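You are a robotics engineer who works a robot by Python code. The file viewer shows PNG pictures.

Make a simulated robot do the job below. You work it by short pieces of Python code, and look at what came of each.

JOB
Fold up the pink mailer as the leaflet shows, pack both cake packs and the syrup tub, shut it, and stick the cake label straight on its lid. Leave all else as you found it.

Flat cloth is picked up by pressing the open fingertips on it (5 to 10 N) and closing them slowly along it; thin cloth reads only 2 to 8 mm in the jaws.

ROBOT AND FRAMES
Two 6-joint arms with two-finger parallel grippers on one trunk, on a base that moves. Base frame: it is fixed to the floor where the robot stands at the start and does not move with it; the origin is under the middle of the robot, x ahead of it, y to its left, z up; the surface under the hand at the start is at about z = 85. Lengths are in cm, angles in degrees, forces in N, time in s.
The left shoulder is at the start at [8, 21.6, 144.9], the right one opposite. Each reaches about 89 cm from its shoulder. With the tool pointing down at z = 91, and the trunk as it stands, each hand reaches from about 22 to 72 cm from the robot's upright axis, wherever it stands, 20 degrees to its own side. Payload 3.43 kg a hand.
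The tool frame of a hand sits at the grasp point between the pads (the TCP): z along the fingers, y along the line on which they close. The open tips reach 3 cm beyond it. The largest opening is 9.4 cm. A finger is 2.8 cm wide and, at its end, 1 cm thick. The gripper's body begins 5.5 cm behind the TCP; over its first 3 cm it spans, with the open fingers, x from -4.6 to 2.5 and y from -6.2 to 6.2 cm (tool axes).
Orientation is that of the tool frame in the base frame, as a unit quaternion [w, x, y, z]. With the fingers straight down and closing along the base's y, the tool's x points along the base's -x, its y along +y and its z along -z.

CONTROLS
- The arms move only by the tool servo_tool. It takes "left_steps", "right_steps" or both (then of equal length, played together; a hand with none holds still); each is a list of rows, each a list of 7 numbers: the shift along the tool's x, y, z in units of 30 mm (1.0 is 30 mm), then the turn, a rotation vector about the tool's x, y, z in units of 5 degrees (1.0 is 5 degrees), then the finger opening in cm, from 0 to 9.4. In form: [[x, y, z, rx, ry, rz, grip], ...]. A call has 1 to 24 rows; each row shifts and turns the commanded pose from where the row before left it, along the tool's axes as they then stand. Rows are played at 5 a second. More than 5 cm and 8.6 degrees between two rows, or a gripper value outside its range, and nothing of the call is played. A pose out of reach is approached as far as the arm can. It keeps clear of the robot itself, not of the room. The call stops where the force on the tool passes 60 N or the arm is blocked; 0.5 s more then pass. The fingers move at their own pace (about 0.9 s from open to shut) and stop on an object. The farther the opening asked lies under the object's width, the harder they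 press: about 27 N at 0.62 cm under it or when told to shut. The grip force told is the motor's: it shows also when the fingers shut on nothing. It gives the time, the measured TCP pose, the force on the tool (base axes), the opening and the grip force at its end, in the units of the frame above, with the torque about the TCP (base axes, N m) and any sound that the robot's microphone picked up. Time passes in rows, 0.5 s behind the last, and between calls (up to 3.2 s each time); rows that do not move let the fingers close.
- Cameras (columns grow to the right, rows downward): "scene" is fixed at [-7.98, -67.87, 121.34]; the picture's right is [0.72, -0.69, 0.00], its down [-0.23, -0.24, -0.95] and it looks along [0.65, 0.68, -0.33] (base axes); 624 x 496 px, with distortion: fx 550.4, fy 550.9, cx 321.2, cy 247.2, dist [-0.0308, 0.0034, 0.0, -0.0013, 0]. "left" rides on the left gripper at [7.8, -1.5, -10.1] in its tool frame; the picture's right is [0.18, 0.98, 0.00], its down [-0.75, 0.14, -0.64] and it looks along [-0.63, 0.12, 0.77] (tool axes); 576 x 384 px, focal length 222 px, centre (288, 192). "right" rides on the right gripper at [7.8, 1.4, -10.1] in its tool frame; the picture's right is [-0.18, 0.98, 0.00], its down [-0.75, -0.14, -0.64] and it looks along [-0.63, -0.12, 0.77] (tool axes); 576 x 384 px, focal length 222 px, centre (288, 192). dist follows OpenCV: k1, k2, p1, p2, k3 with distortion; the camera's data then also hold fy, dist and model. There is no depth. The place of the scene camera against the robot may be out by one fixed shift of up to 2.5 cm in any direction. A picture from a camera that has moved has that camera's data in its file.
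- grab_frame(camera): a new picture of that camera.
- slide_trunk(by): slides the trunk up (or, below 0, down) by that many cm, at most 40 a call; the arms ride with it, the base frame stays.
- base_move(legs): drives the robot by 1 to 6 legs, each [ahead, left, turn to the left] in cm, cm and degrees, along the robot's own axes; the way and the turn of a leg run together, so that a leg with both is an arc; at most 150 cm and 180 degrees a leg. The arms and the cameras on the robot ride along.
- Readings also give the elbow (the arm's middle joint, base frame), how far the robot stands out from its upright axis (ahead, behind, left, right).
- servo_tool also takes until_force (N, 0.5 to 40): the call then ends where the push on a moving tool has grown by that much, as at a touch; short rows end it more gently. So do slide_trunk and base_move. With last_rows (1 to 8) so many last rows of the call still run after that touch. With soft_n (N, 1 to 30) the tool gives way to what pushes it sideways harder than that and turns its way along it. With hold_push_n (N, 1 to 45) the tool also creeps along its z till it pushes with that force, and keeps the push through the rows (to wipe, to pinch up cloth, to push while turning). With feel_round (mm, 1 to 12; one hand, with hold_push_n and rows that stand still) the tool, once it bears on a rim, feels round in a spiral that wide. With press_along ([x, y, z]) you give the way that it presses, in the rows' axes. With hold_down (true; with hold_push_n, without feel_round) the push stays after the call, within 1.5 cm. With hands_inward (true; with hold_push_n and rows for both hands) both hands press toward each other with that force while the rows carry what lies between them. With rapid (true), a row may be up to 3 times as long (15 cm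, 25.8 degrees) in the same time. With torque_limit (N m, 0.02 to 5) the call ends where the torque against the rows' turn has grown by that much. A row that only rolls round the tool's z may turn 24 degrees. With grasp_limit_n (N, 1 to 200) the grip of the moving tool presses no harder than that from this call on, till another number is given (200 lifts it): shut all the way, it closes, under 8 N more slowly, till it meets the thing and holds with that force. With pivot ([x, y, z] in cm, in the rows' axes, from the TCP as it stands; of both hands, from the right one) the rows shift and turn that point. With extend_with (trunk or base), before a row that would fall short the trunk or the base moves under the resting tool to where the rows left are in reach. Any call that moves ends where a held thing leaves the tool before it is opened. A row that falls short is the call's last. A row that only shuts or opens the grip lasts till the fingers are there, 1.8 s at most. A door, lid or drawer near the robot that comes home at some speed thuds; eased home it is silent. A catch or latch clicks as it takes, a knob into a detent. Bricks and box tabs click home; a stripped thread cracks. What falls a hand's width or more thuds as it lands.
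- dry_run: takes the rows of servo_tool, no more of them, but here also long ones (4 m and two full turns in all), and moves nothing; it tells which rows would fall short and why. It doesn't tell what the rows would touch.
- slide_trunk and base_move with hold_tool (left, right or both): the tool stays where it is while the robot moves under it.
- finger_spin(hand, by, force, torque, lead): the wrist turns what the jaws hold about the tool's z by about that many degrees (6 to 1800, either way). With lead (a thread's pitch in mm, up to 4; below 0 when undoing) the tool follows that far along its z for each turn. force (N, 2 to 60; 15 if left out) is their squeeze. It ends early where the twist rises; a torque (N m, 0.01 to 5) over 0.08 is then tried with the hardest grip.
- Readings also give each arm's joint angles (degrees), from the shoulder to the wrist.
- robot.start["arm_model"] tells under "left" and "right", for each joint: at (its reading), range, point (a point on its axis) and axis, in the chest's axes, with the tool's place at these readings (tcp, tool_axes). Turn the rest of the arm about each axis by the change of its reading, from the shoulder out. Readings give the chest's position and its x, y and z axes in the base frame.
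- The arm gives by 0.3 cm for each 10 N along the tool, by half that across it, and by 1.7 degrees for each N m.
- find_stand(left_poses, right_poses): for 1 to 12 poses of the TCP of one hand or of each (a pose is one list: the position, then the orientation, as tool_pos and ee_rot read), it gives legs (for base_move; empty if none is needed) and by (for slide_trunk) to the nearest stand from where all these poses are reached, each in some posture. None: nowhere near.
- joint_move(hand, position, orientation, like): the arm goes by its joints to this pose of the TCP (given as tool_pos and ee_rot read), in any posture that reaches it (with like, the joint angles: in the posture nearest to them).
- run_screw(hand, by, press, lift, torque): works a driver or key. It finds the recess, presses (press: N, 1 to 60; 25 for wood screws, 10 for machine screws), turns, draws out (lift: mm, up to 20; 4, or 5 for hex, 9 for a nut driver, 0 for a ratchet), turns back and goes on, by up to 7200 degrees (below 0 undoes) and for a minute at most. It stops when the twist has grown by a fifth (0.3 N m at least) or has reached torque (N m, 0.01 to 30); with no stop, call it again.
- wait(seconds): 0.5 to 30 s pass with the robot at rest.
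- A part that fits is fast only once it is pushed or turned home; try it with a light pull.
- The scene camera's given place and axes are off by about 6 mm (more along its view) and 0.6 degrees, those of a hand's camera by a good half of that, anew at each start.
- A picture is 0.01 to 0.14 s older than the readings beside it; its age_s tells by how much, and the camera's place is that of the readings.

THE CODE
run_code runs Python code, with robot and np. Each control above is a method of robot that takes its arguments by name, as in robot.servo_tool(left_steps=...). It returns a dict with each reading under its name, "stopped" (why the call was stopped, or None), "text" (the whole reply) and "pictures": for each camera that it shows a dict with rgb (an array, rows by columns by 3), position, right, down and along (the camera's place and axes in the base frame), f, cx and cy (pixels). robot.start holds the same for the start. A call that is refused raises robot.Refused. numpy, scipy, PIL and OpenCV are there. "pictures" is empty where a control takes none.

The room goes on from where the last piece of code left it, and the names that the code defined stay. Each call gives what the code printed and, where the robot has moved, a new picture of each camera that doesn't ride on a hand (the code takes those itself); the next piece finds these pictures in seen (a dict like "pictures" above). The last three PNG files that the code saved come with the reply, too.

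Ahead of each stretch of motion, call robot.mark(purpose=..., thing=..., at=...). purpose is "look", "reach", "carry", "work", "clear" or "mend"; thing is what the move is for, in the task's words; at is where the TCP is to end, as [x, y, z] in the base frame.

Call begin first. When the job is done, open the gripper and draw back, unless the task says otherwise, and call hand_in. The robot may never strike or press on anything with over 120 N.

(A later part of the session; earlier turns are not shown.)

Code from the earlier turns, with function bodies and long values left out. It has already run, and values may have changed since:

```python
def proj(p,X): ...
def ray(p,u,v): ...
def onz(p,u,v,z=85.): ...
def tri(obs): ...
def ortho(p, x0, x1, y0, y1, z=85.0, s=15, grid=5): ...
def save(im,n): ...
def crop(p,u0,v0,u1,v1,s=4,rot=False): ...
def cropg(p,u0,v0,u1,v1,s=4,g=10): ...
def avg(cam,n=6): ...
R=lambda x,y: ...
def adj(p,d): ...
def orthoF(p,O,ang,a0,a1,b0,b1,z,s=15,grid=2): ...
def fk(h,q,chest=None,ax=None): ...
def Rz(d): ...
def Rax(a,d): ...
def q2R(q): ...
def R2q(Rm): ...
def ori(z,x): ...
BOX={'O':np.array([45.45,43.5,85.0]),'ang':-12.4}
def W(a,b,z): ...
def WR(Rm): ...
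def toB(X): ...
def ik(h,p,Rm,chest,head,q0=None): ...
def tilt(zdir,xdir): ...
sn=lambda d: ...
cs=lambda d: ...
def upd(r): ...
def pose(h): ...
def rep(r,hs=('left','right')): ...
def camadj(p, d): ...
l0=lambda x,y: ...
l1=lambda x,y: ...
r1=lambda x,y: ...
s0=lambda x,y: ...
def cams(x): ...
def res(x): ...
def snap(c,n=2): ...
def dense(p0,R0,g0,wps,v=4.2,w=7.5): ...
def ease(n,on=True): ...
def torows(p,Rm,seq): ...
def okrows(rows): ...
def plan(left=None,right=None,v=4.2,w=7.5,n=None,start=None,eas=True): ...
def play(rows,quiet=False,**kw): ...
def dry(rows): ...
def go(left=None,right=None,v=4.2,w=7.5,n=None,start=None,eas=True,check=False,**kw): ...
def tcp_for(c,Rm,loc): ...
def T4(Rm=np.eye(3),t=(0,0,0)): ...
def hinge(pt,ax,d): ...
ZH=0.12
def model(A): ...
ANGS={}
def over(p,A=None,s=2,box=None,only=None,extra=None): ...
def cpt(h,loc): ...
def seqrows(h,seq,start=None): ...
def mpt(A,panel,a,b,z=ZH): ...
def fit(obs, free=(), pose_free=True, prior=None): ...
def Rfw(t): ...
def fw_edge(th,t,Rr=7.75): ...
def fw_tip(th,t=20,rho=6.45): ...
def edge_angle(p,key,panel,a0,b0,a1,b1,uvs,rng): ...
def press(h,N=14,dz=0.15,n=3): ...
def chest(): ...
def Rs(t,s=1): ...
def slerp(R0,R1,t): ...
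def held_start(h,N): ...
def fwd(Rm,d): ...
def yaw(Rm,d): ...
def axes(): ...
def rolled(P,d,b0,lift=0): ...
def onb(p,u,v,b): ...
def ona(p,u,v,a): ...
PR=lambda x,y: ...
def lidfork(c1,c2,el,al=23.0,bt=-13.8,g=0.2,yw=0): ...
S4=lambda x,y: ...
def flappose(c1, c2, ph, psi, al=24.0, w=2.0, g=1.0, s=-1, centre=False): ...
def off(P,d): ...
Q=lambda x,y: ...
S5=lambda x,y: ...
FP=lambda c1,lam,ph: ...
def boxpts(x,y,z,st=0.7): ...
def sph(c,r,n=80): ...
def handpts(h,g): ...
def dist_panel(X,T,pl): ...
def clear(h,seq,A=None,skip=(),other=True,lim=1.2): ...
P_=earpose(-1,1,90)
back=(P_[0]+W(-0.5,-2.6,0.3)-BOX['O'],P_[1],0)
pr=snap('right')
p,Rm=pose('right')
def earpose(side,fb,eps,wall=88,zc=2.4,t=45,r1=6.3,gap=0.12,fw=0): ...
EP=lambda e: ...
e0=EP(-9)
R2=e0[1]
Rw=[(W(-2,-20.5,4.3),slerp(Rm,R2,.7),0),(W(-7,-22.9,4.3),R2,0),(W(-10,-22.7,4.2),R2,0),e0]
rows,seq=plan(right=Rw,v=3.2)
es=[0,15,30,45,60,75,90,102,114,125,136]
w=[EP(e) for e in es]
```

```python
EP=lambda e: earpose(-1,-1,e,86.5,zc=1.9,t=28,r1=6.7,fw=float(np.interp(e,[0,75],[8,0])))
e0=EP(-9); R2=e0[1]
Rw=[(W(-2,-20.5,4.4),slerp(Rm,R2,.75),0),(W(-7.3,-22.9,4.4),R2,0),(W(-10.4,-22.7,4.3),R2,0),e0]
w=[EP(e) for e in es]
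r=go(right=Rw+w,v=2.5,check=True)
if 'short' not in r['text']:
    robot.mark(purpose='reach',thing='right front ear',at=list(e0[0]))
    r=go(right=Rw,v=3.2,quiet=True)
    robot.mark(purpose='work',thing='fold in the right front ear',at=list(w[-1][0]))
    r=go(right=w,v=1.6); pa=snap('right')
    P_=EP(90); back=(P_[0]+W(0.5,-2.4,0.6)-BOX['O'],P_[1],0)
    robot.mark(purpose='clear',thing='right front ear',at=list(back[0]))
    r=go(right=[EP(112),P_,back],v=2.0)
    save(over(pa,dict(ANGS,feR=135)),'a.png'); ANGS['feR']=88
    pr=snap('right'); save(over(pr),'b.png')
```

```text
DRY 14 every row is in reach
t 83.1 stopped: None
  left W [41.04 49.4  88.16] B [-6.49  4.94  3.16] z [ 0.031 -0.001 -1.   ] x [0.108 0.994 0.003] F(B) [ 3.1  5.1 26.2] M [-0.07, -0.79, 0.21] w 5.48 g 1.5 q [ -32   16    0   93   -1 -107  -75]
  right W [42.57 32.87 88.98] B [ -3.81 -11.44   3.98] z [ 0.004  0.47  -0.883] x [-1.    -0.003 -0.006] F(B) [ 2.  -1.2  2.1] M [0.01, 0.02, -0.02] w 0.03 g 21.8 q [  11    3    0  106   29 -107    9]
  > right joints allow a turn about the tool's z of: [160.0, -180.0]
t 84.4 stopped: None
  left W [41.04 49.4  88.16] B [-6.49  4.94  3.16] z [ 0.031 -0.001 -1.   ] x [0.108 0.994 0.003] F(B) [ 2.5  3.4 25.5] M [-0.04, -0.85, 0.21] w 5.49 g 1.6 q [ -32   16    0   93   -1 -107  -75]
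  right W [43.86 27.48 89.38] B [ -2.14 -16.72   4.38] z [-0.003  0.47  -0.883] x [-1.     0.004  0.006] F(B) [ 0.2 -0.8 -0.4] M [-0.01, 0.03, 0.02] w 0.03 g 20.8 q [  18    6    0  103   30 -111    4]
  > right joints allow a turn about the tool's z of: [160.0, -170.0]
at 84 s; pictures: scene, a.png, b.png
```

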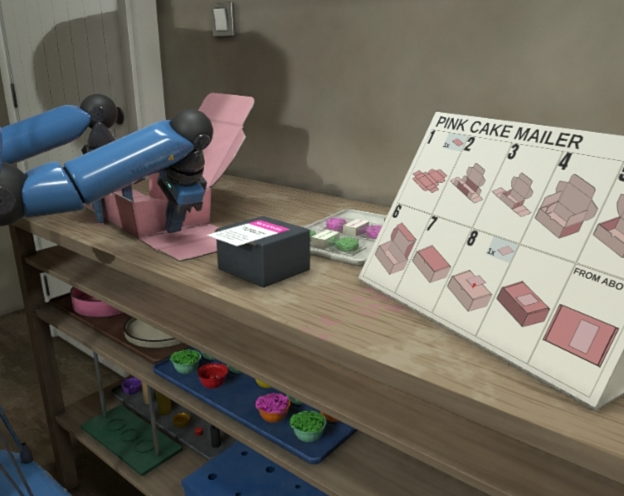

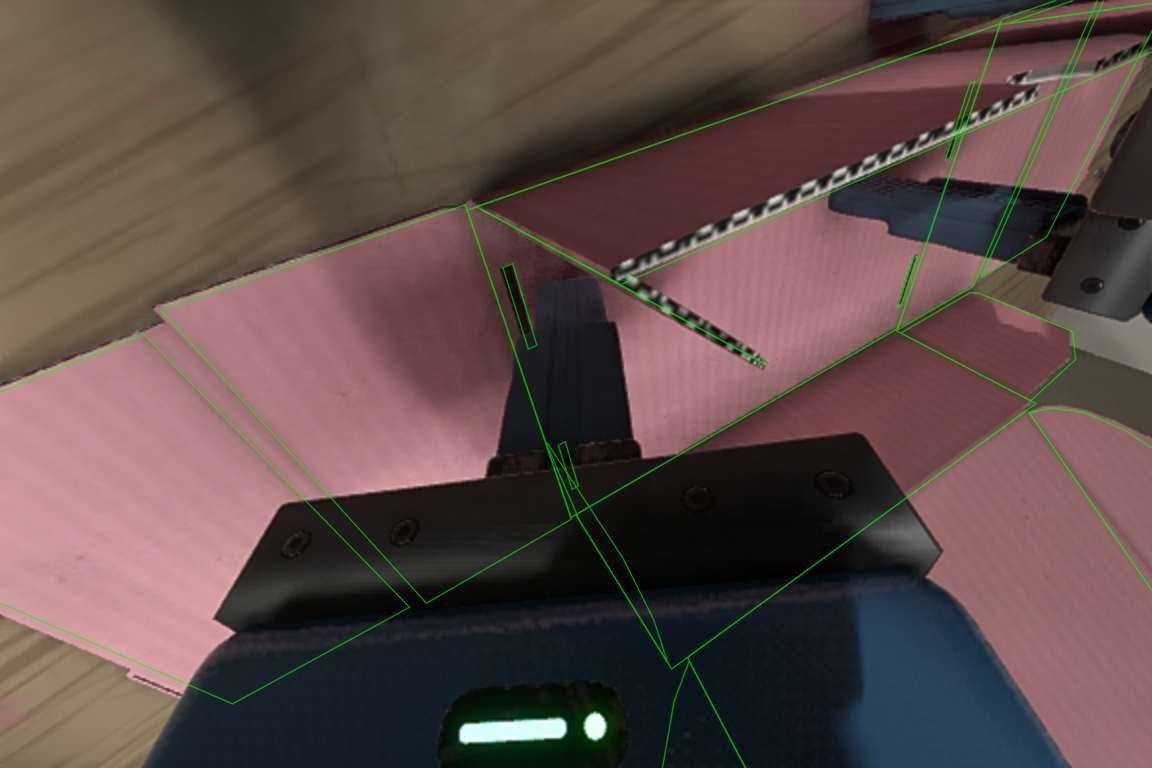

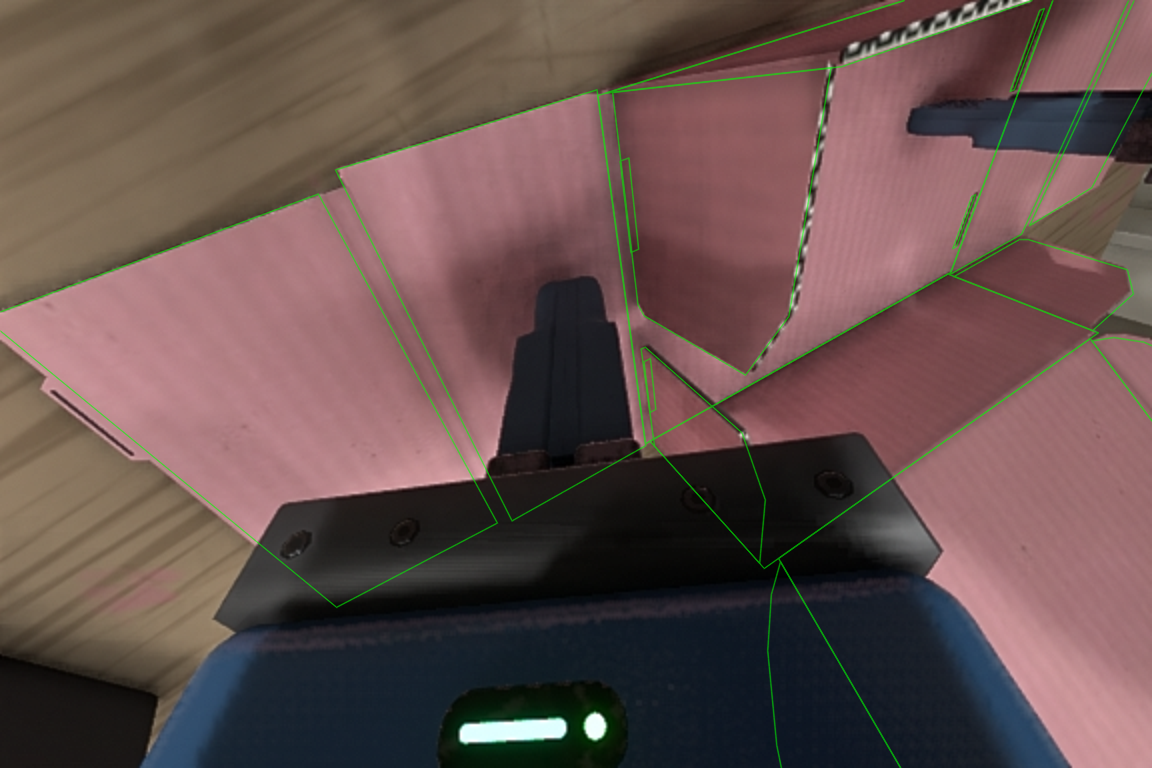

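```python
ANGS.update(f=85,feR=88)
robot.mark(purpose='reach',thing='front wall and left back ear',at=list(W(-8,-4,4.5)))
r=upd(robot.slide_trunk(by=10)); rep(r)
PRt=tilt([0,0,-1],[0,-1,0])
p,Rm=pose('right')
Rw=[(W(-6,-10,13.3),slerp(Rm,PRt,.65),3),(W(-8.2,-4.3,12.2),PRt,3.8),(W(-8.15,-4,9),PRt,3.8),(W(-8.1,-4,4.6),PRt,3.8)]
EB=lambda e: earpose(1,1,e,85,zc=2.1,t=40,r1=6.7)
e0=EB(-9); p2,R2=pose('left')
Lw=[(W(-4,15,14),slerp(R2,e0[1],.4),3),(W(4,24,11),slerp(R2,e0[1],.85),0),(W(10.4,24.5,7),e0[1],0),e0]
rows,seq=plan(Lw,Rw); clear('left',seq['left'],other=seq['right']); clear('right',seq['right'],other=seq['left']); r=dry(rows)
es=[0,15,30,45,60,75,90,102,114,125,136]
clear('left',[EB(e) for e in es],A=lambda i:dict(ANGS,beL=es[i]),other=[seq['right'][-1]]*len(es))
```

```text
t 86.2 stopped: None
  left W [40.58 49.32 96.9 ] B [-6.95  4.83 11.9 ] z [-0.006  0.006 -1.   ] x [0.119 0.993 0.005] F(B) [ 0.4 -1.2 -0.3] M [0.03, -0.01, -0.01] w 5.44 g 0.0 q [ -32   16    0   91    0 -107  -76]
  right W [44.02 27.54 99.13] B [ -1.98 -16.65  14.13] z [-0.005  0.468 -0.884] x [-1.     0.004  0.008] F(B) [-0.2 -0.   0. ] M [-0.02, 0.03, 0.05] w 0.03 g 21.4 q [  18    6    0  104   30 -111    4]
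CLEAR left {('fing', 'beL'): (0.93, 15), ('fing', 'table'): (0.73, 15)}
CLEAR right {}
DRY 16 left hand would fall short: row 13, 14, 15, 16 (row 13: the arm is stretched; short by 0.6 cm and 1.0 degrees; the last pose is in reach with the trunk moved by -25.0 cm; with extend_with the robot looks for a place from which the rows are in reach)
CLEAR left {('fing', 'beL'): (0.0, 9), ('fing', 'oL'): (0.61, 1), ('fing', 'iL'): (1.07, 0), ('fing', 'table'): (0.73, 0), ('fing', 'base'): (0.61, 8), ('body', 'lfL'): (1.05, 10)}
at 86 s; pictures: scene
```

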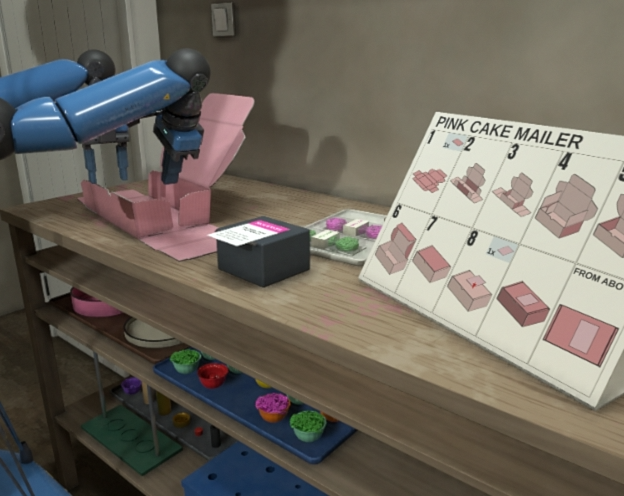

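```python
EB=lambda e: earpose(1,1,e,85,zc=2.3,t=40,r1=6.7,fw=float(np.interp(e,[0,80],[18,0])))
e0=EB(-10)
Lw=[(W(-4,15,14),slerp(R2,e0[1],.4),3),(W(3.5,24,11),slerp(R2,e0[1],.85),0),(W(9.6,24.5,6.5),e0[1],0),e0]
rows,seq=plan(Lw,Rw); clear('left',seq['left'],other=seq['right']); r=dry(rows)
clear('left',[EB(e) for e in es],A=lambda i:dict(ANGS,beL=es[i]),other=[seq['right'][-1]]*len(es))
c,hd=chest()
for e in [-10,0,30,60,90,136]:
    q,er,pp=ik('left',*EB(e)[:2],c,hd); print(e,q.round(0),round(er,2))
if 'short' not in r['text']:
    r=play(rows)
    pr=snap('right'); pl=snap('left'); save(over(pl),'a.png'); save(over(pr),'b.png')
```

```text
CLEAR left {('fing', 'beL'): (0.53, 15), ('fing', 'table'): (1.0, 15)}
DRY 16 left hand would fall short: row 15 (row 15: the arm is stretched; short by 2.0 cm and 1.0 degrees; the last pose is in reach with the trunk moved by -15.0 cm; with extend_with the robot looks for a place from which the rows are in reach)
CLEAR left {('fing', 'beL'): (0.0, 1), ('fing', 'oL'): (0.81, 5), ('fing', 'table'): (0.93, 5), ('fing', 'base'): (0.81, 8), ('body', 'lfL'): (1.1, 10)}
-10 [  3.  47.   0.  12.  49. -63. -45.] 0.84
0 [  3.  47.   0.  12.  49. -64. -45.] 0.15
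30 [  3.  36.   0.  34.  43. -76. -31.] 0.0
60 [  0.  33.   0.  41.  40. -81. -22.] 0.0
90 [ -3.  32.   0.  42.  40. -82. -16.] 0.0
136 [ -6.  35.   0.  37.  41. -79. -15.] 0.0
at 86 s; pictures: scene
```

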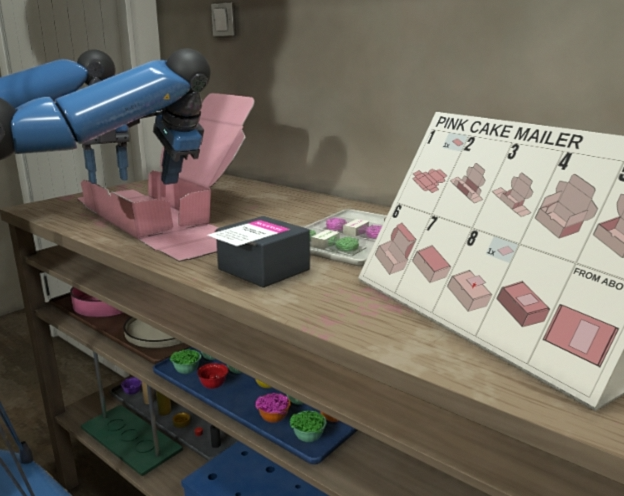

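```python
EB=lambda e: earpose(1,1,e,85,zc=2.2,t=40,r1=6.7,fw=float(np.interp(e,[0,80],[8,0])))
e0=EB(-12)
for e in [-12,0,60,136]:
    q,er,pp=ik('left',*EB(e)[:2],c-[0,0,6.5],hd); print(e,q.round(0),round(er,2))
dz=np.array([0,0,6.5])
Lw=[(W(-4,15,14),slerp(R2,e0[1],.4),3),(W(3.5,24,12.5),slerp(R2,e0[1],.8),0),(W(9.8,24.2,11.2),e0[1],0),(e0[0]+dz,e0[1],0)]
Rw=[(W(-6,-10,13.3),slerp(Rm,PRt,.65),3),(W(-8.2,-4.3,12.4),PRt,3.8),(W(-8.15,-4,4.6)+dz,PRt,3.8)]
rows,seq=plan(Lw,Rw); clear('left',seq['left'],other=seq['right']); clear('right',seq['right'],other=seq['left']); r=dry(rows)
clear('left',[(e0[0]+dz*k,e0[1],0) for k in np.linspace(1,0,8)],other=False)
if 'short' not in r['text']:
    r=play(rows,quiet=True)
    r=upd(robot.slide_trunk(by=-6.5)); rep(r)
    pr=snap('right'); pl=snap('left'); save(over(pl),'a.png'); save(over(pr),'b.png')
```

```text
-12 [  2.  50.   0.  20.  42. -78. -28.] 0.0
0 [  3.  43.   0.  35.  41. -83. -24.] 0.0
60 [  0.  30.   0.  58.  40. -94. -12.] 0.0
136 [ -6.  30.   0.  58.  40. -91.  -5.] 0.0
CLEAR left {}
CLEAR right {}
DRY 16 every row is in reach
CLEAR left {('fing', 'beL'): (0.8, 6), ('fing', 'table'): (0.84, 7)}
t 92.3 stopped: None
  left W [59.28 64.48 88.99] B [10.64 21.27  3.99] z [ 0.106 -0.642 -0.759] x [-0.99  -0.001 -0.138] F(B) [-0.9 -0.1 -0.7] M [0.01, 0.01, 0.03] w 0.0 g 21.5 q [  2  51   0  18  42 -76 -29]
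  right W [38.76 40.52 89.97] B [-8.14 -4.07  4.97] z [-0.004 -0.002 -1.   ] x [ 0.002 -1.     0.002] F(B) [ 0.7 -0.1  0.6] M [0.02, -0.02, -0.04] w 3.79 g 0.0 q [ -17    3    0  107    0 -110  -62]
at 92 s; pictures: scene, a.png, b.png
```

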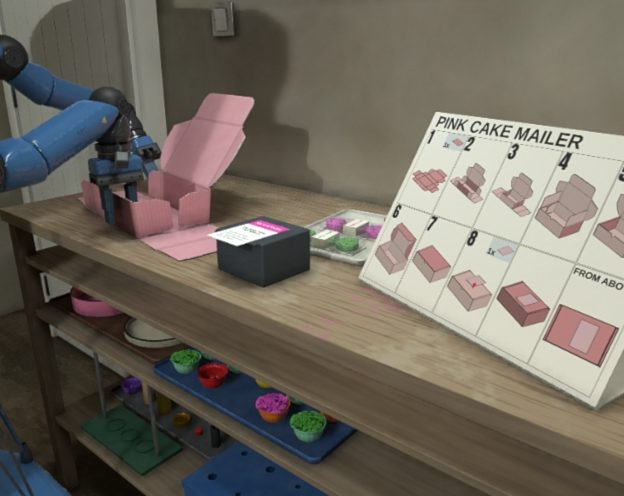

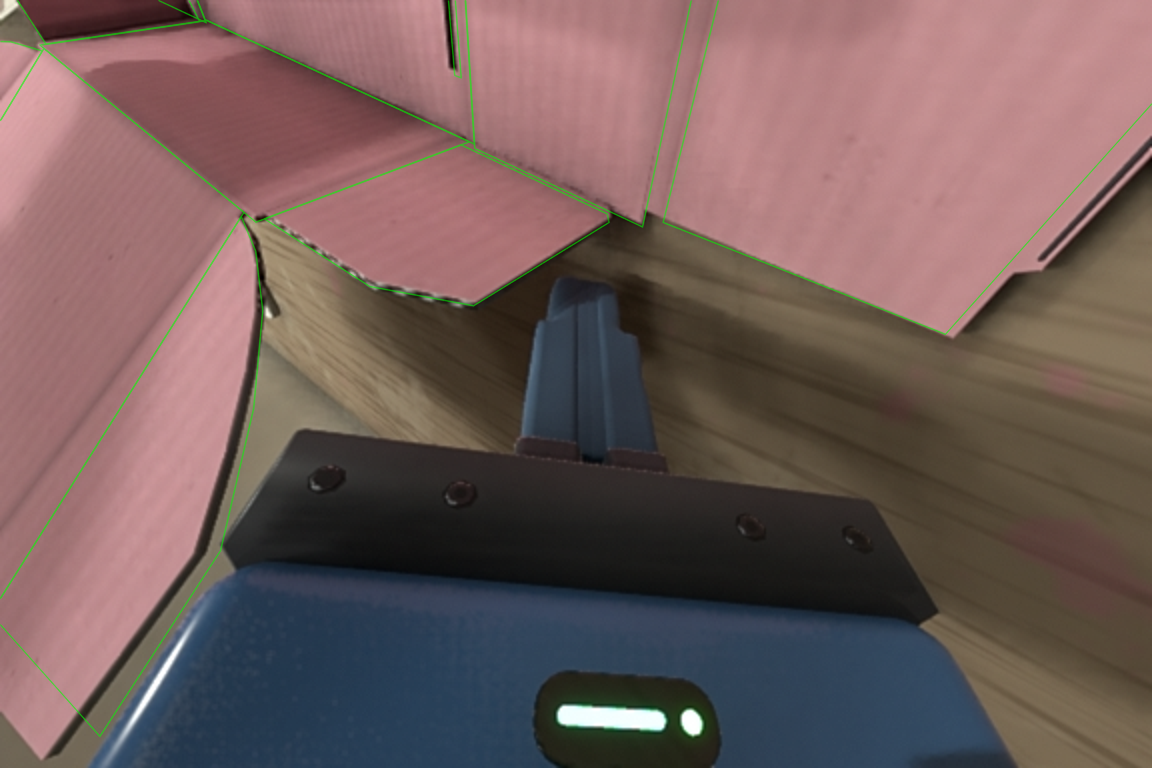

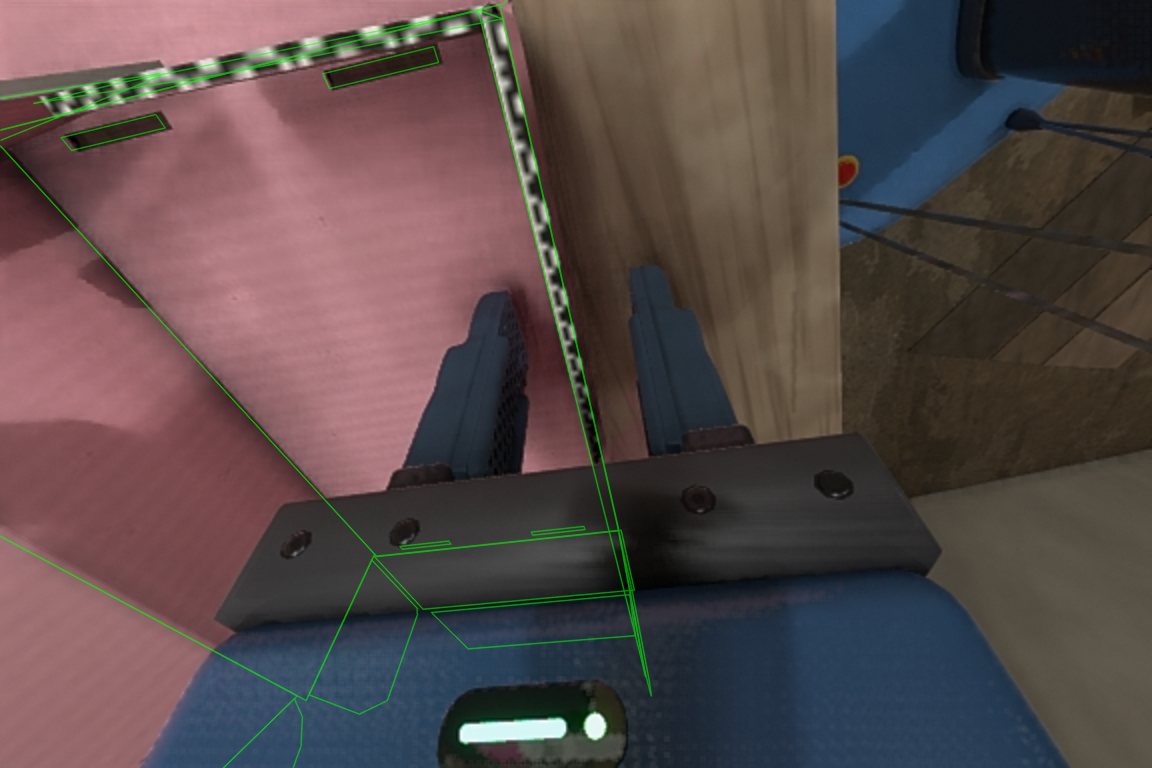

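```python
ANGS.update(l=-30.5)
robot.mark(purpose='work',thing='hold the mailer by its front wall',at=list(W(-7.95,-4,4.9)))
r=play({'right':seqrows('right',[(W(-7.97,-4.05,4.9),PRt,1.6),(W(-7.95,-4.05,4.9),PRt,0),(W(-7.95,-4.05,4.9),PRt,0)])},quiet=True)
press('right',10,dz=0.05,n=2); ANGS['f']=90
es=[0,15,30,45,60,75,90,102,114,125,135]
w=[EB(e) for e in es]
robot.mark(purpose='work',thing='fold in the left back ear',at=list(w[-1][0]))
r=go(left=w,v=1.6); pa=snap('left')
P_=EB(90); back=(P_[0]+W(-0.5,2.6,0.5)-BOX['O'],P_[1],0)
robot.mark(purpose='clear',thing='left back ear',at=list(back[0]))
r=go(left=[EB(112),P_,back],v=2.0)
save(over(pa,dict(ANGS,beL=135)),'a.png'); ANGS['beL']=88
pl=snap('left'); save(over(pl),'b.png'); pr=snap('right'); save(over(pr),'c.png')
```

```text
t 94.2 stopped: None
  right W [38.9  40.63 89.85] B [-8.01 -3.95  4.85] z [ 0.006  0.003 -1.   ] x [ 0.001 -1.    -0.003] F(B) [-1.3 -2.  11.2] M [-0.04, 0.02, 0.03] w 0.71 g 26.7 q [ -17    2    0  106    0 -109  -62]
  > right joints allow a turn about the tool's z of: [230.0, -110.0]
t 96.8 stopped: None
  left W [51.65 55.74 88.77] B [ 3.64 12.01  3.77] z [ 0.003 -0.642 -0.767] x [-1.     0.    -0.004] F(B) [-0.4  2.8  0.9] M [0.03, -0.02, 0.02] w 0.0 g 21.8 q [ -6  29   0  58  40 -91  -5]
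  right W [38.91 40.63 89.85] B [-8.   -3.95  4.85] z [ 0.006  0.003 -1.   ] x [ 0.001 -1.    -0.003] F(B) [-0.6 -2.   9.5] M [-0.02, 0.05, -0.01] w 0.71 g 27.1 q [ -17    2    0  106    0 -109  -62]
  > left joints allow a turn about the tool's z of: [160.0, -170.0]
t 98.7 stopped: None
  left W [50.94 61.17 89.42] B [ 2.55 17.38  4.42] z [-0.002 -0.645 -0.765] x [-1.     0.001  0.002] F(B) [ 0.  -0.5 -0.5] M [0.02, 0.0, 0.01] w 0.0 g 21.1 q [  0  28   0  60  40 -96  -9]
  right W [38.91 40.63 89.85] B [-8.   -3.95  4.85] z [ 0.006  0.003 -1.   ] x [ 0.001 -1.    -0.003] F(B) [-1.6 -1.6 10. ] M [-0.04, -0.01, -0.03] w 0.71 g 27.5 q [ -17    2    0  106    0 -109  -62]
  > left joints allow a turn about the tool's z of: [160.0, -180.0]
at 99 s; pictures: scene, a.png, b.png, c.png
```

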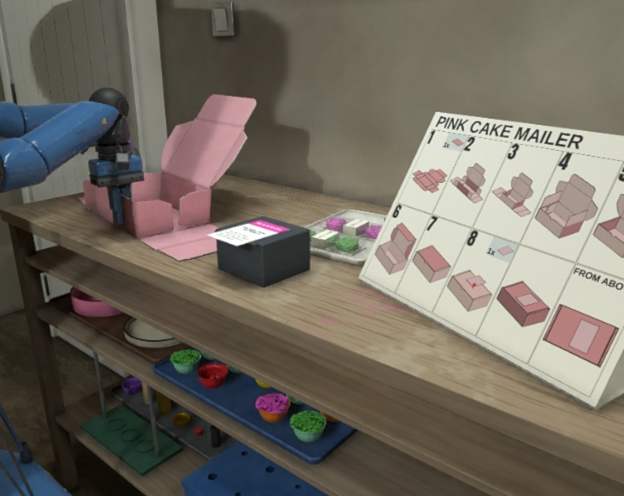

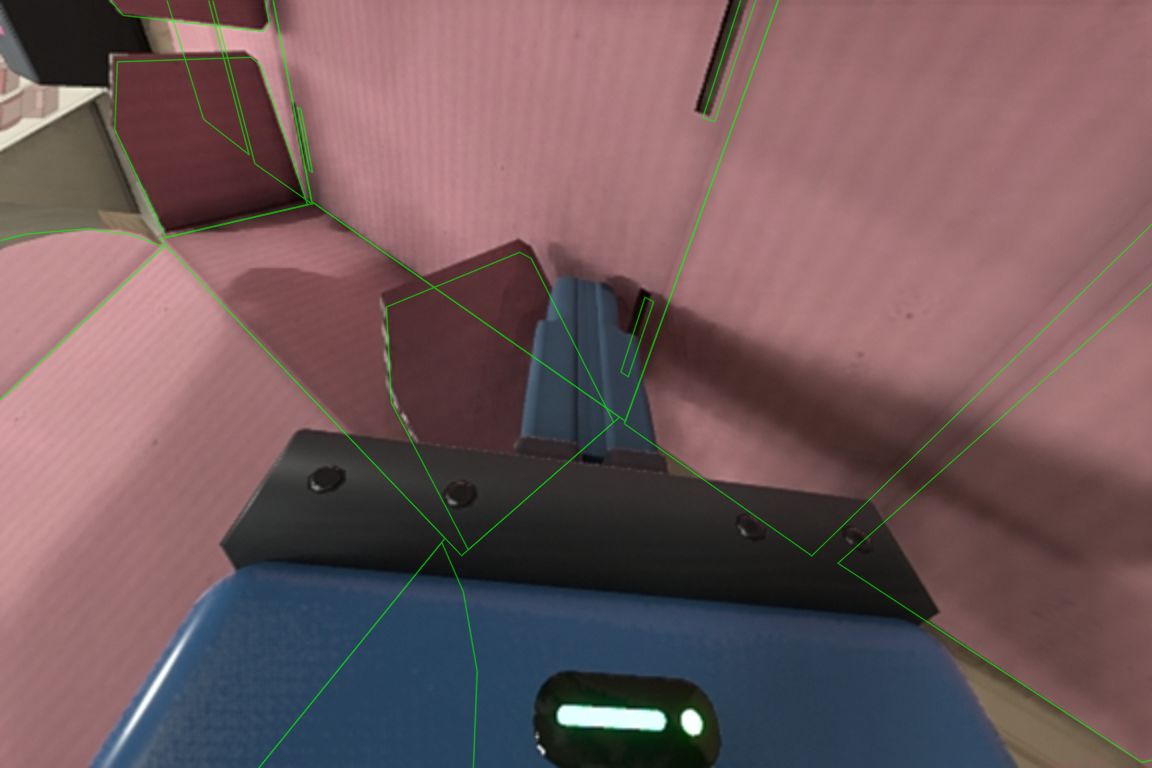

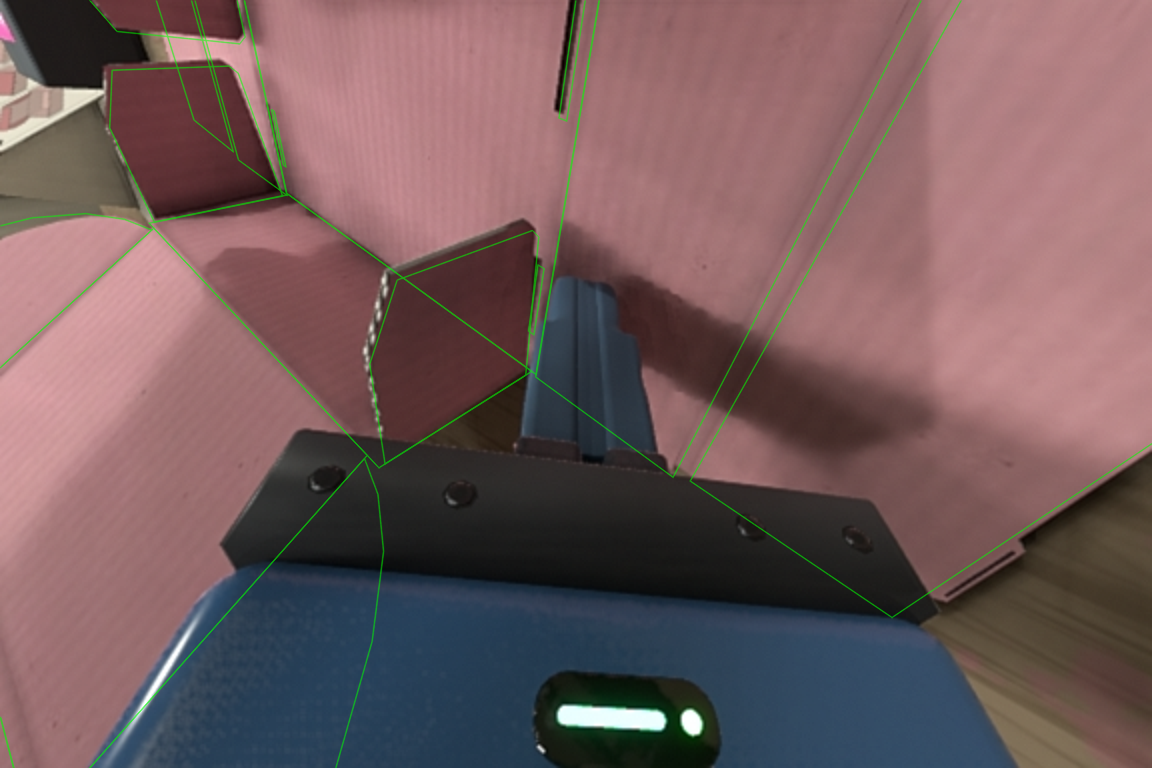

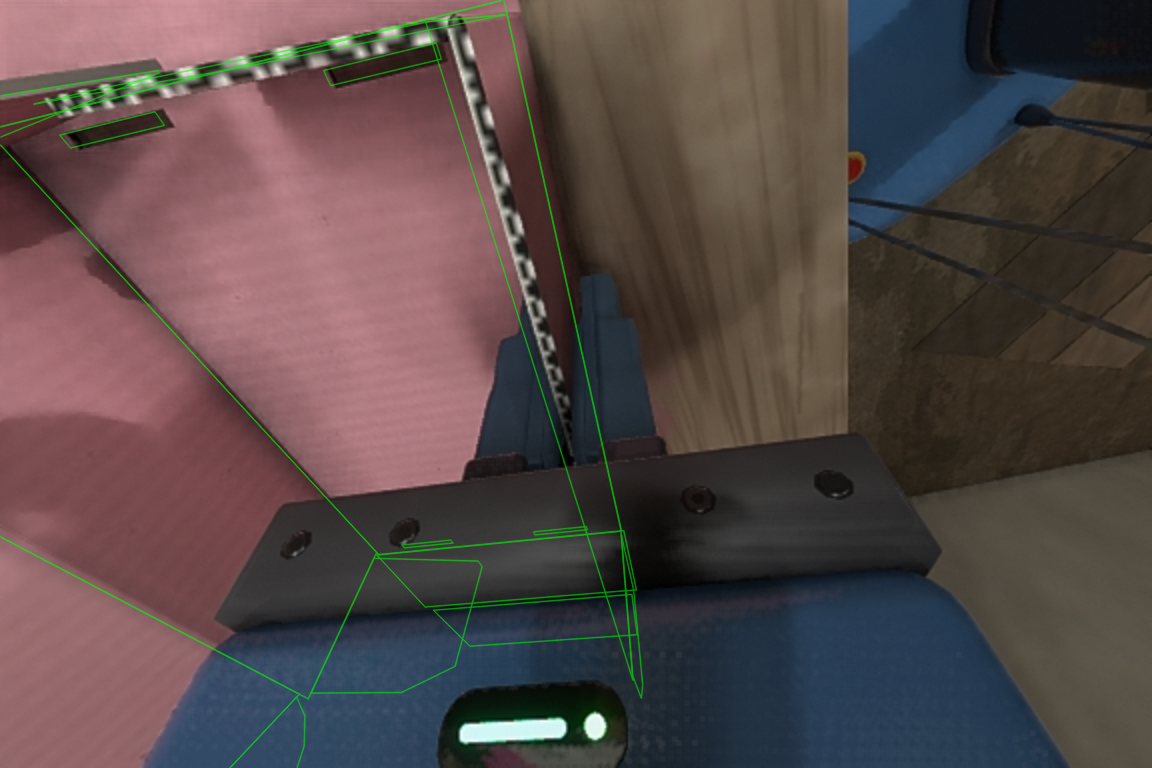

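```python
ANGS['f']=89
fit([(pr,'base',-5.9,-11.68,442/2,53/2),(pr,'base',-2.65,-11.68,329/2,78/2),(pr,'base',2.65,-11.68,170/2,119/2),(pr,'base',5.9,-11.68,70/2,141/2),(pl,'base',-2.65,11.68,559/2,113/2),(pl,'beL',13.95,19.45,387/2,270/2),(pl,'beL',8.65,19.45,522/2,219/2),(pl,'l',15.95,-11.28,152/2,225/2),(pr,'f',-15.75,-12.06,453/2,17/2)],['b','beL','f'])
EP=lambda e: earpose(1,-1,e,88.5,zc=1.9,t=28,r1=6.7)
e0=EP(-9); R2=e0[1]; p,Rm=pose('left')
Lw=[(W(-2,20.5,4.4),slerp(Rm,R2,.75),0),(W(-7.3,22.9,4.3),R2,0),(W(-10.1,22.7,4.2),R2,0),e0]
es=[0,15,30,45,60,75,90,102,114,125,136]
w=[EP(e) for e in es]
rows,seq=plan(left=Lw,v=3.2); clear('left',seq['left']); clear('left',w,A=lambda i:dict(ANGS,feL=es[i]))
r=go(left=Lw+w,v=2.5,check=True)
if 'short' not in r['text']:
    robot.mark(purpose='reach',thing='left front ear',at=list(e0[0]))
    r=go(left=Lw,v=3.2,quiet=True)
    robot.mark(purpose='work',thing='fold in the left front ear',at=list(w[-1][0]))
    r=go(left=w,v=1.6); pa=snap('left')
    P_=EP(90); back=(P_[0]+W(0.8,2.6,0.8)-BOX['O'],P_[1],0)
    robot.mark(purpose='clear',thing='left front ear',at=list(back[0]))
    r=go(left=[EP(112),P_,back],v=2.0)
    save(over(pa,dict(ANGS,feL=135)),'a.png'); ANGS['feL']=88
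    pl=snap('left'); save(over(pl),'b.png')
```

```text
O [47.02 44.06 85.  ] ang -3.93 {'b': np.float64(83.9), 'beL': np.float64(91.8), 'f': np.float64(88.5)} res [ 0.6 -1.2  1.3 -0.1 -2.9 -0.1 -0.2  0.4  2.6  0.3 -0.4 -0.7  0.5  0.9
 -0.1  1.4  0.   0.1]
CLEAR left {('fing', 'iL'): (1.03, 4), ('fing', 'feL'): (0.97, 6), ('fing', 'table'): (0.85, 6)}
CLEAR left {('fing', 'feL'): (0.0, 7), ('fing', 'oL'): (0.73, 1), ('fing', 'iL'): (0.95, 0), ('fing', 'table'): (0.85, 0), ('fing', 'base'): (0.73, 8)}
DRY 14 every row is in reach
t 103.1 stopped: None
  left W [44.21 55.73 88.99] B [-3.61 11.45  3.99] z [-0.005 -0.474 -0.881] x [-1.    -0.001  0.006] F(B) [0.5 2.2 2.3] M [0.0, -0.05, -0.01] w 0.0 g 21.5 q [-11  15   0  84  28 -99   4]
  right W [38.91 40.63 89.85] B [-7.86 -3.98  4.85] z [ 0.006  0.003 -1.   ] x [-0.001 -1.    -0.003] F(B) [-1.4 -2.5  9.2] M [0.01, 0.02, -0.02] w 0.71 g 27.0 q [ -17    2    0  106    0 -109  -62]
  > left joints allow a turn about the tool's z of: [170.0, -160.0]
t 104.3 stopped: None
  left W [46.22 61.16 89.79] B [-1.97 17.01  4.79] z [ 0.001 -0.466 -0.885] x [-1.    -0.001 -0.   ] F(B) [0.1 0.1 1.2] M [0.05, -0.01, 0.0] w 0.0 g 21.0 q [  -4   18    0   81   28 -102   -2]
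  right W [38.91 40.63 89.85] B [-7.86 -3.98  4.85] z [ 0.006  0.003 -1.   ] x [-0.001 -1.    -0.003] F(B) [-0.5 -1.5 10.3] M [0.03, 0.03, 0.01] w 0.71 g 26.8 q [ -17    2    0  106    0 -109  -62]
  > left joints allow a turn about the tool's z of: [170.0, -170.0]
at 104 s; pictures: scene, a.png, b.png
```

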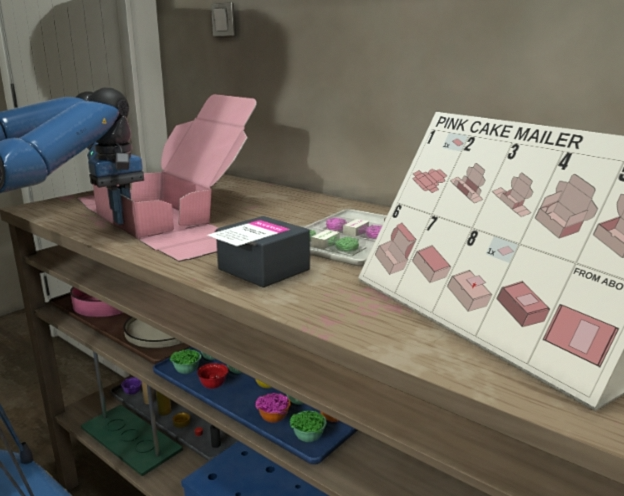

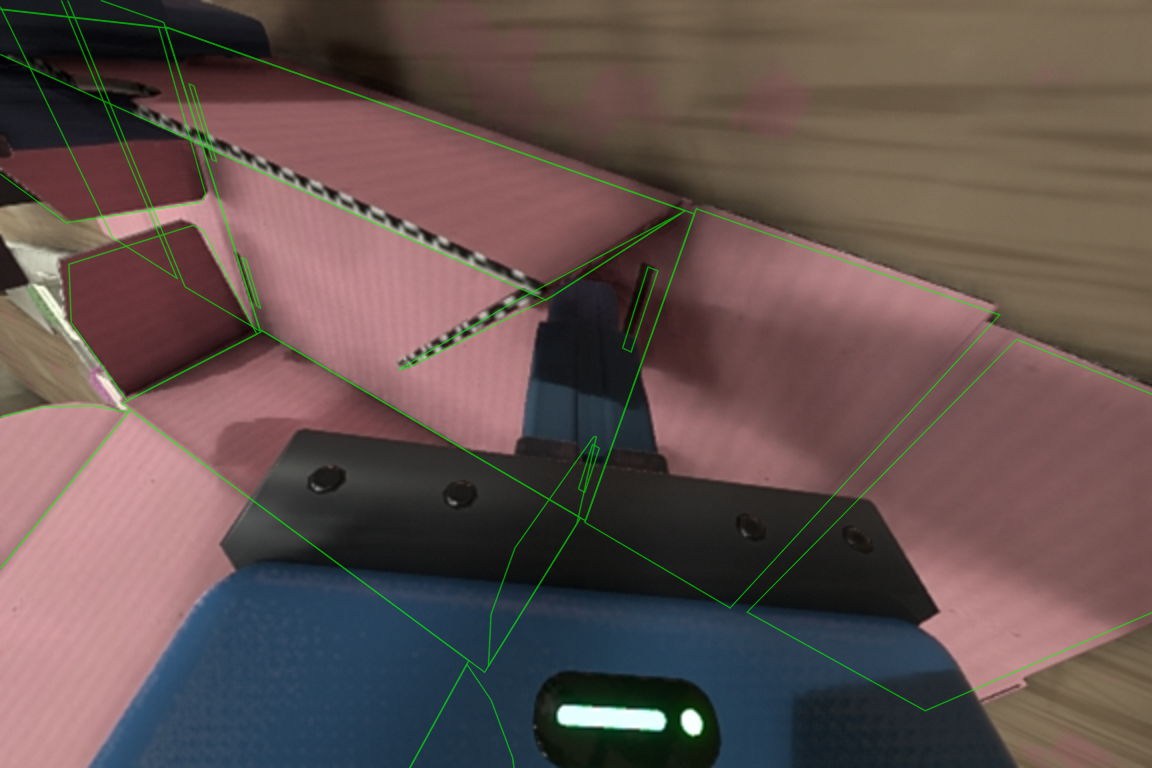

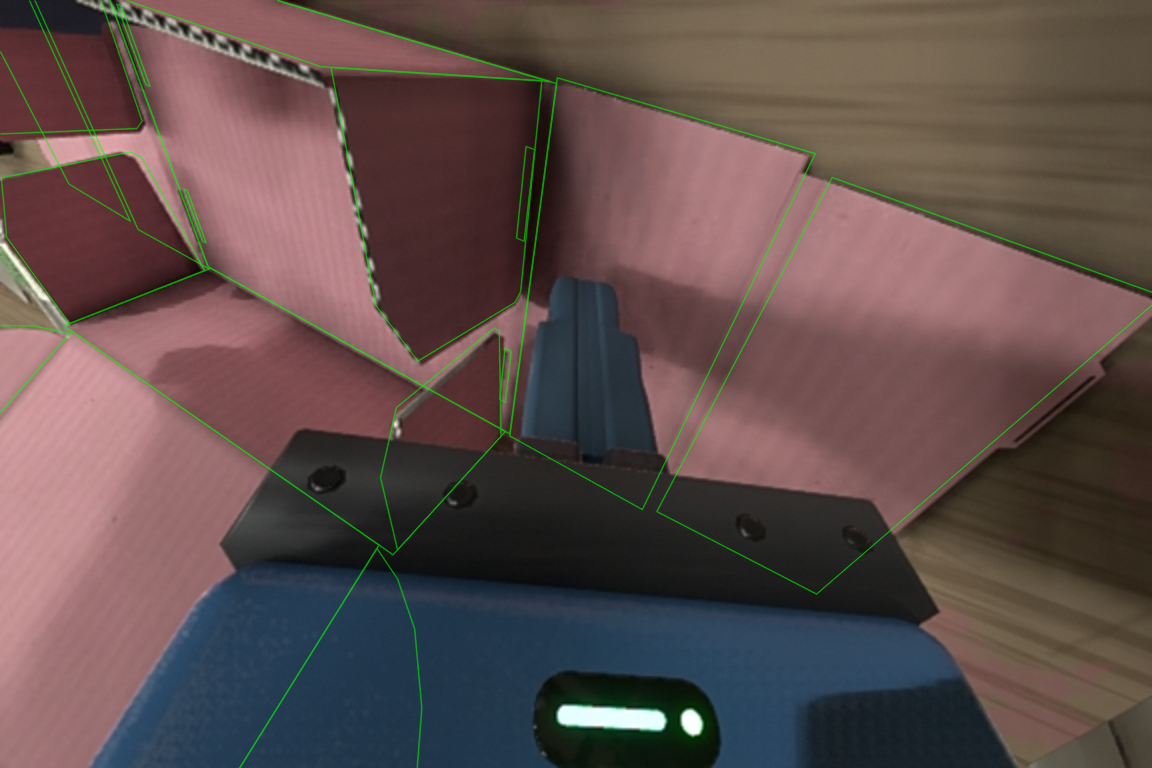

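```python
L1,LS,L2=7.85,0.65,7.5
def v2(a): return np.array([cs(a),sn(a)])
def sidepose(side,th1,be,t,g,d=5.5,a=0.0,ov=2.0,du=0,dz=0):
    th=th1+be; S=np.array([0,ZH])+L1*v2(th1)+LS*v2(th1+be/2); nrm=v2(th-90)  # outer-face normal
    zt=np.array([-sn(t),-cs(t)]); yt=np.array([-cs(t),sn(t)])   # tool z and inward axis in (u,z)
    if th<90-t:
        X=S+L2*v2(th)+0.12*nrm; T=X-yt*(g/2+1.0)-zt*(3-ov)
    else:
        c1=(g/2+0.6)*yt+2.6*zt-0.4*nrm; c2=(g/2)*yt+3.0*zt
        # keep the back corner at d along the wall; whichever corner stands out touches
        lift=max(0,(c1-c2)@nrm)
        if lift>0: T=S+(d-0.8)*v2(th)+0.12*nrm-c2
        else: T=S+d*v2(th)+0.12*nrm-c1
    return (W(a,side*(12.35+T[0]+du),T[1]+dz),Rs(t,-side),g)
SW=[(17,12,40,0),(25,24,40,0),(36,27,38,0),(48,29,36,1),(62,31,33,3),(76,33,29,5),(89,37,26,6.6),(90,55,23,6.8),(90,73,21,6.8),(90,92,19,6.6),(90,110,15,5.8),(90,128,10,4.8),(90,145,5,3.7),(90,160,2,2.6),(90,172,0,1.7)]
ww=[sidepose(1,*a) for a in SW]
c,hd=chest()
for a,w_ in zip(SW,ww):
    q,er,pp=ik('left',w_[0],w_[1],c,hd)
    O_=toB(w_[0]+w_[1]@[0,w_[2]/2,3]); I_=toB(w_[0]+w_[1]@[0,-w_[2]/2,3])
    print(a,toB(w_[0]).round(2),'Opad',(O_[1:]-[12.35,0]).round(2),'Ipad',(I_[1:]-[12.35,0]).round(2),q.round(0),round(er,2))
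clear('left',ww,A=lambda i:dict(ANGS,oL=SW[i][0],iL=SW[i][1]))
```

```text
(17, 12, 40, 0) [-0.   28.48  6.32] Opad [14.2   4.03] Ipad [14.2   4.03] [  12.   29.    0.   62.   38. -106.  -17.] 0.0
(25, 24, 40, 0) [-0.   26.4   9.53] Opad [12.13  7.24] Ipad [12.13  7.24] [  10.   28.    0.   71.   40. -110.  -11.] 0.0
(36, 27, 38, 0) [-0.   24.16 11.57] Opad [9.96 9.21] Ipad [9.96 9.21] [   7.   26.    0.   78.   39. -112.   -6.] 0.0
(48, 29, 36, 1) [ 0.   22.06 13.23] Opad [ 8.36 10.51] Ipad [ 7.55 11.1 ] [   4.   26.    0.   82.   38. -113.   -1.] 0.0
(62, 31, 33, 3) [-0.   19.58 14.24] Opad [ 6.86 10.91] Ipad [ 4.34 12.54] [   0.   25.    0.   86.   36. -114.    3.] 0.0
(76, 33, 29, 5) [ 0.   16.89 14.53] Opad [ 5.28 10.69] Ipad [ 0.9  13.12] [  -4.   24.    0.   89.   32. -114.    6.] 0.0
(89, 37, 26, 6.6) [ 0.   14.12 13.97] Opad [3.43 9.83] Ipad [-2.51 12.72] [  -8.   24.    0.   90.   28. -112.    9.] 0.0
(90, 55, 23, 6.8) [ 0.   12.54 12.96] Opad [2.15 8.87] Ipad [-4.11 11.52] [ -11.   24.    0.   89.   25. -111.   10.] 0.0
(90, 73, 21, 6.8) [ 0.   11.75 11.56] Opad [1.5  7.54] Ipad [-4.85  9.98] [ -13.   23.    0.   88.   22. -109.   10.] 0.0
(90, 92, 19, 6.6) [ 0.   11.28 10.14] Opad [1.07 6.23] Ipad [-5.17  8.38] [ -14.   23.    0.   86.   20. -107.   10.] 0.0
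(90, 110, 15, 5.8) [-0.   10.94  9.  ] Opad [0.61 5.35] Ipad [-4.99  6.85] [ -16.   23.    0.   85.   16. -106.   10.] 0.0
(90, 128, 10, 4.8) [-0.   10.87  7.99] Opad [0.37 4.62] Ipad [-4.36  5.46] [ -19.   23.    0.   84.   10. -105.   10.] 0.0
(90, 145, 5, 3.7) [ 0.   11.04  7.21] Opad [0.27 4.06] Ipad [-3.41  4.38] [ -20.   23.    0.   82.    5. -105.   11.] 0.0
(90, 160, 2, 2.6) [-0.   11.39  6.66] Opad [0.24 3.62] Ipad [-2.36  3.71] [ -21.   23.    0.   81.    2. -104.   11.] 0.0
(90, 172, 0, 1.7) [ 0.   11.78  6.38] Opad [0.28 3.38] Ipad [-1.42  3.38] [ -22.   23.    0.   81.    0. -104.   11.] 0.0
CLEAR left {('fing', 'iL'): (0.0, 3), ('fing', 'feL'): (0.28, 13), ('fing', 'oL'): (0.24, 13), ('fing', 'beL'): (0.74, 13)}
at 104 s; pictures: none, as the robot has not moved
```

```python
Rw_=Rs(40,-1); BK=[0,-1.0,3.0]   # back corner of the inner finger (left hand)
p,Rm=pose('left')
Lw=[(W(-0.8,25,5.2),slerp(Rm,Rw_,.6),0),(tcp_for(W(0,29.6,3.0),Rw_,BK),Rw_,0)]
print(Rz(-BOX['ang'])@Rw_[:,1])
robot.mark(purpose='reach',thing='left side wall',at=list(Lw[-1][0]))
r=go(left=Lw,quiet=True)
RP=pose('right'); adir,bdir=axes()
robot.mark(purpose='work',thing='tip the mailer by its front wall',at=list(rolled(RP,9,-12.35,.1)[0]))
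r=play({'right':seqrows('right',[rolled(RP,d,-12.35,l) for d,l in [(1.5,.1),(4,.1),(7,.1),(9,.1)]],start=held_start('right',10)['right'])})
pl=snap('left'); save(over(pl),'a.png')
```

```text
[ 2.13423261e-18  7.66044443e-01 -6.42787610e-01]
t 106.8 stopped: None
  left W [49.49 76.12 89.45] B [ 0.26 32.15  4.45] z [-0.002 -0.645 -0.765] x [-1.     0.004 -0.001] F(B) [-0.8  0.1 -0.8] M [0.02, 0.02, -0.01] w 0.0 g 21.1 q [  16   33    0   52   36 -103  -24]
  right W [38.79 39.74 91.31] B [-7.92 -4.87  6.31] z [ 0.004  0.155 -0.988] x [-0.006 -0.988 -0.155] F(B) [-0.6 -0.5  0.3] M [-0.18, -0.01, 0.05] w 0.71 g 26.9 q [ -12    0    0  111    8 -108  -64]
  > right joints allow a turn about the tool's z of: [230.0, -100.0]
at 107 s; pictures: scene, a.png
```

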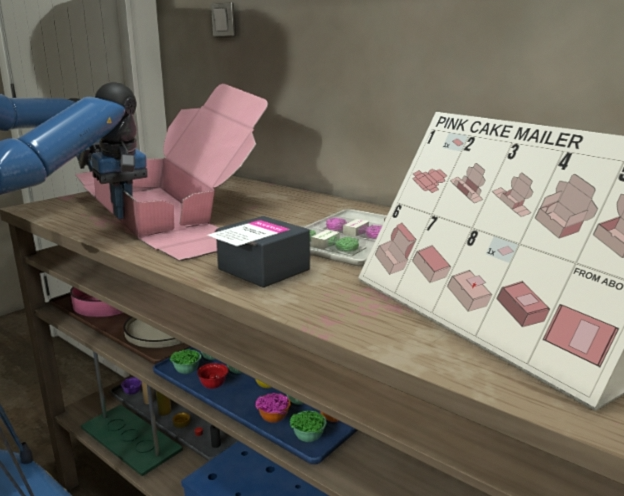

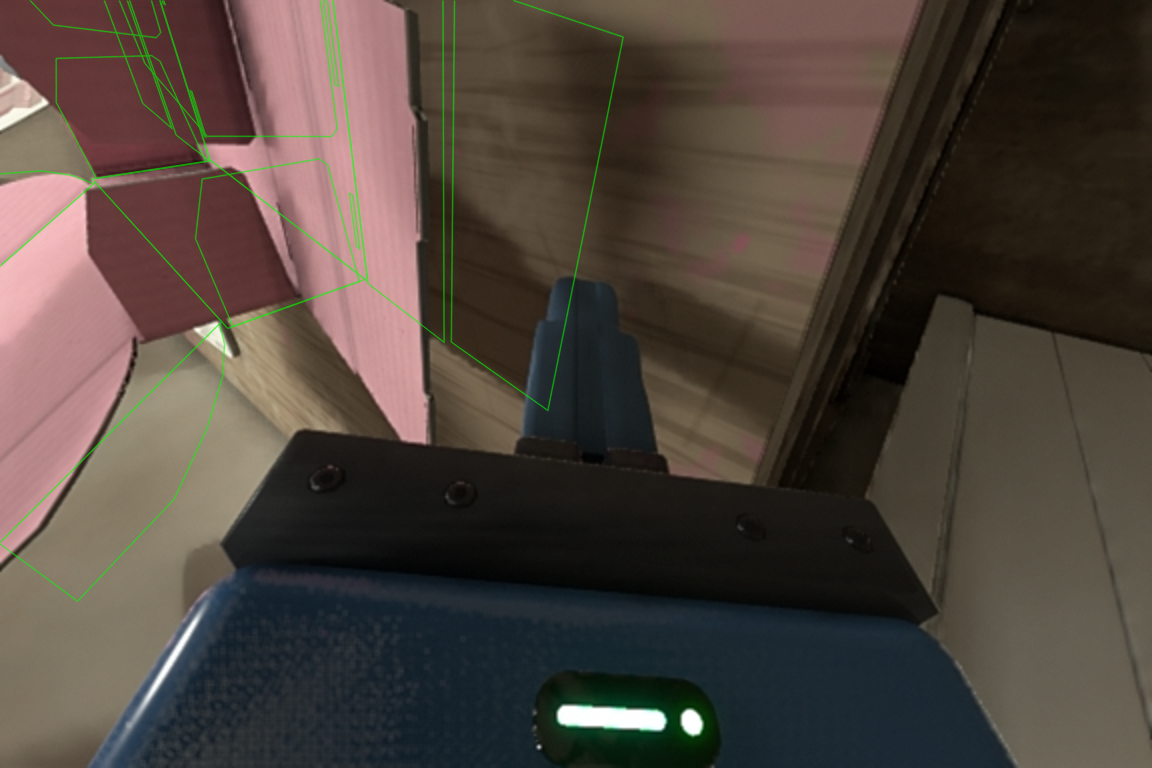

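```python
for uv,a in [((411,12),-7.32),((421,114),-5.8),((422,240),-2.75),((430,396),2.75)]: print(a,ona(pl,uv[0]/2,uv[1]/2,a).round(2),onb(pl,uv[0]/2,uv[1]/2,27.9).round(2))
```

```text
-7.32 [-7.32 33.54 10.4 ] [-6.99 27.9   6.61]
-5.8 [-5.8  30.14  8.  ] [-5.27 27.9   6.46]
-2.75 [-2.75 28.55  6.99] [-2.4  27.9   6.54]
2.75 [ 2.75 28.24  6.68] [ 3.13 27.9   6.44]
at 107 s; pictures: none, as the robot has not moved
```

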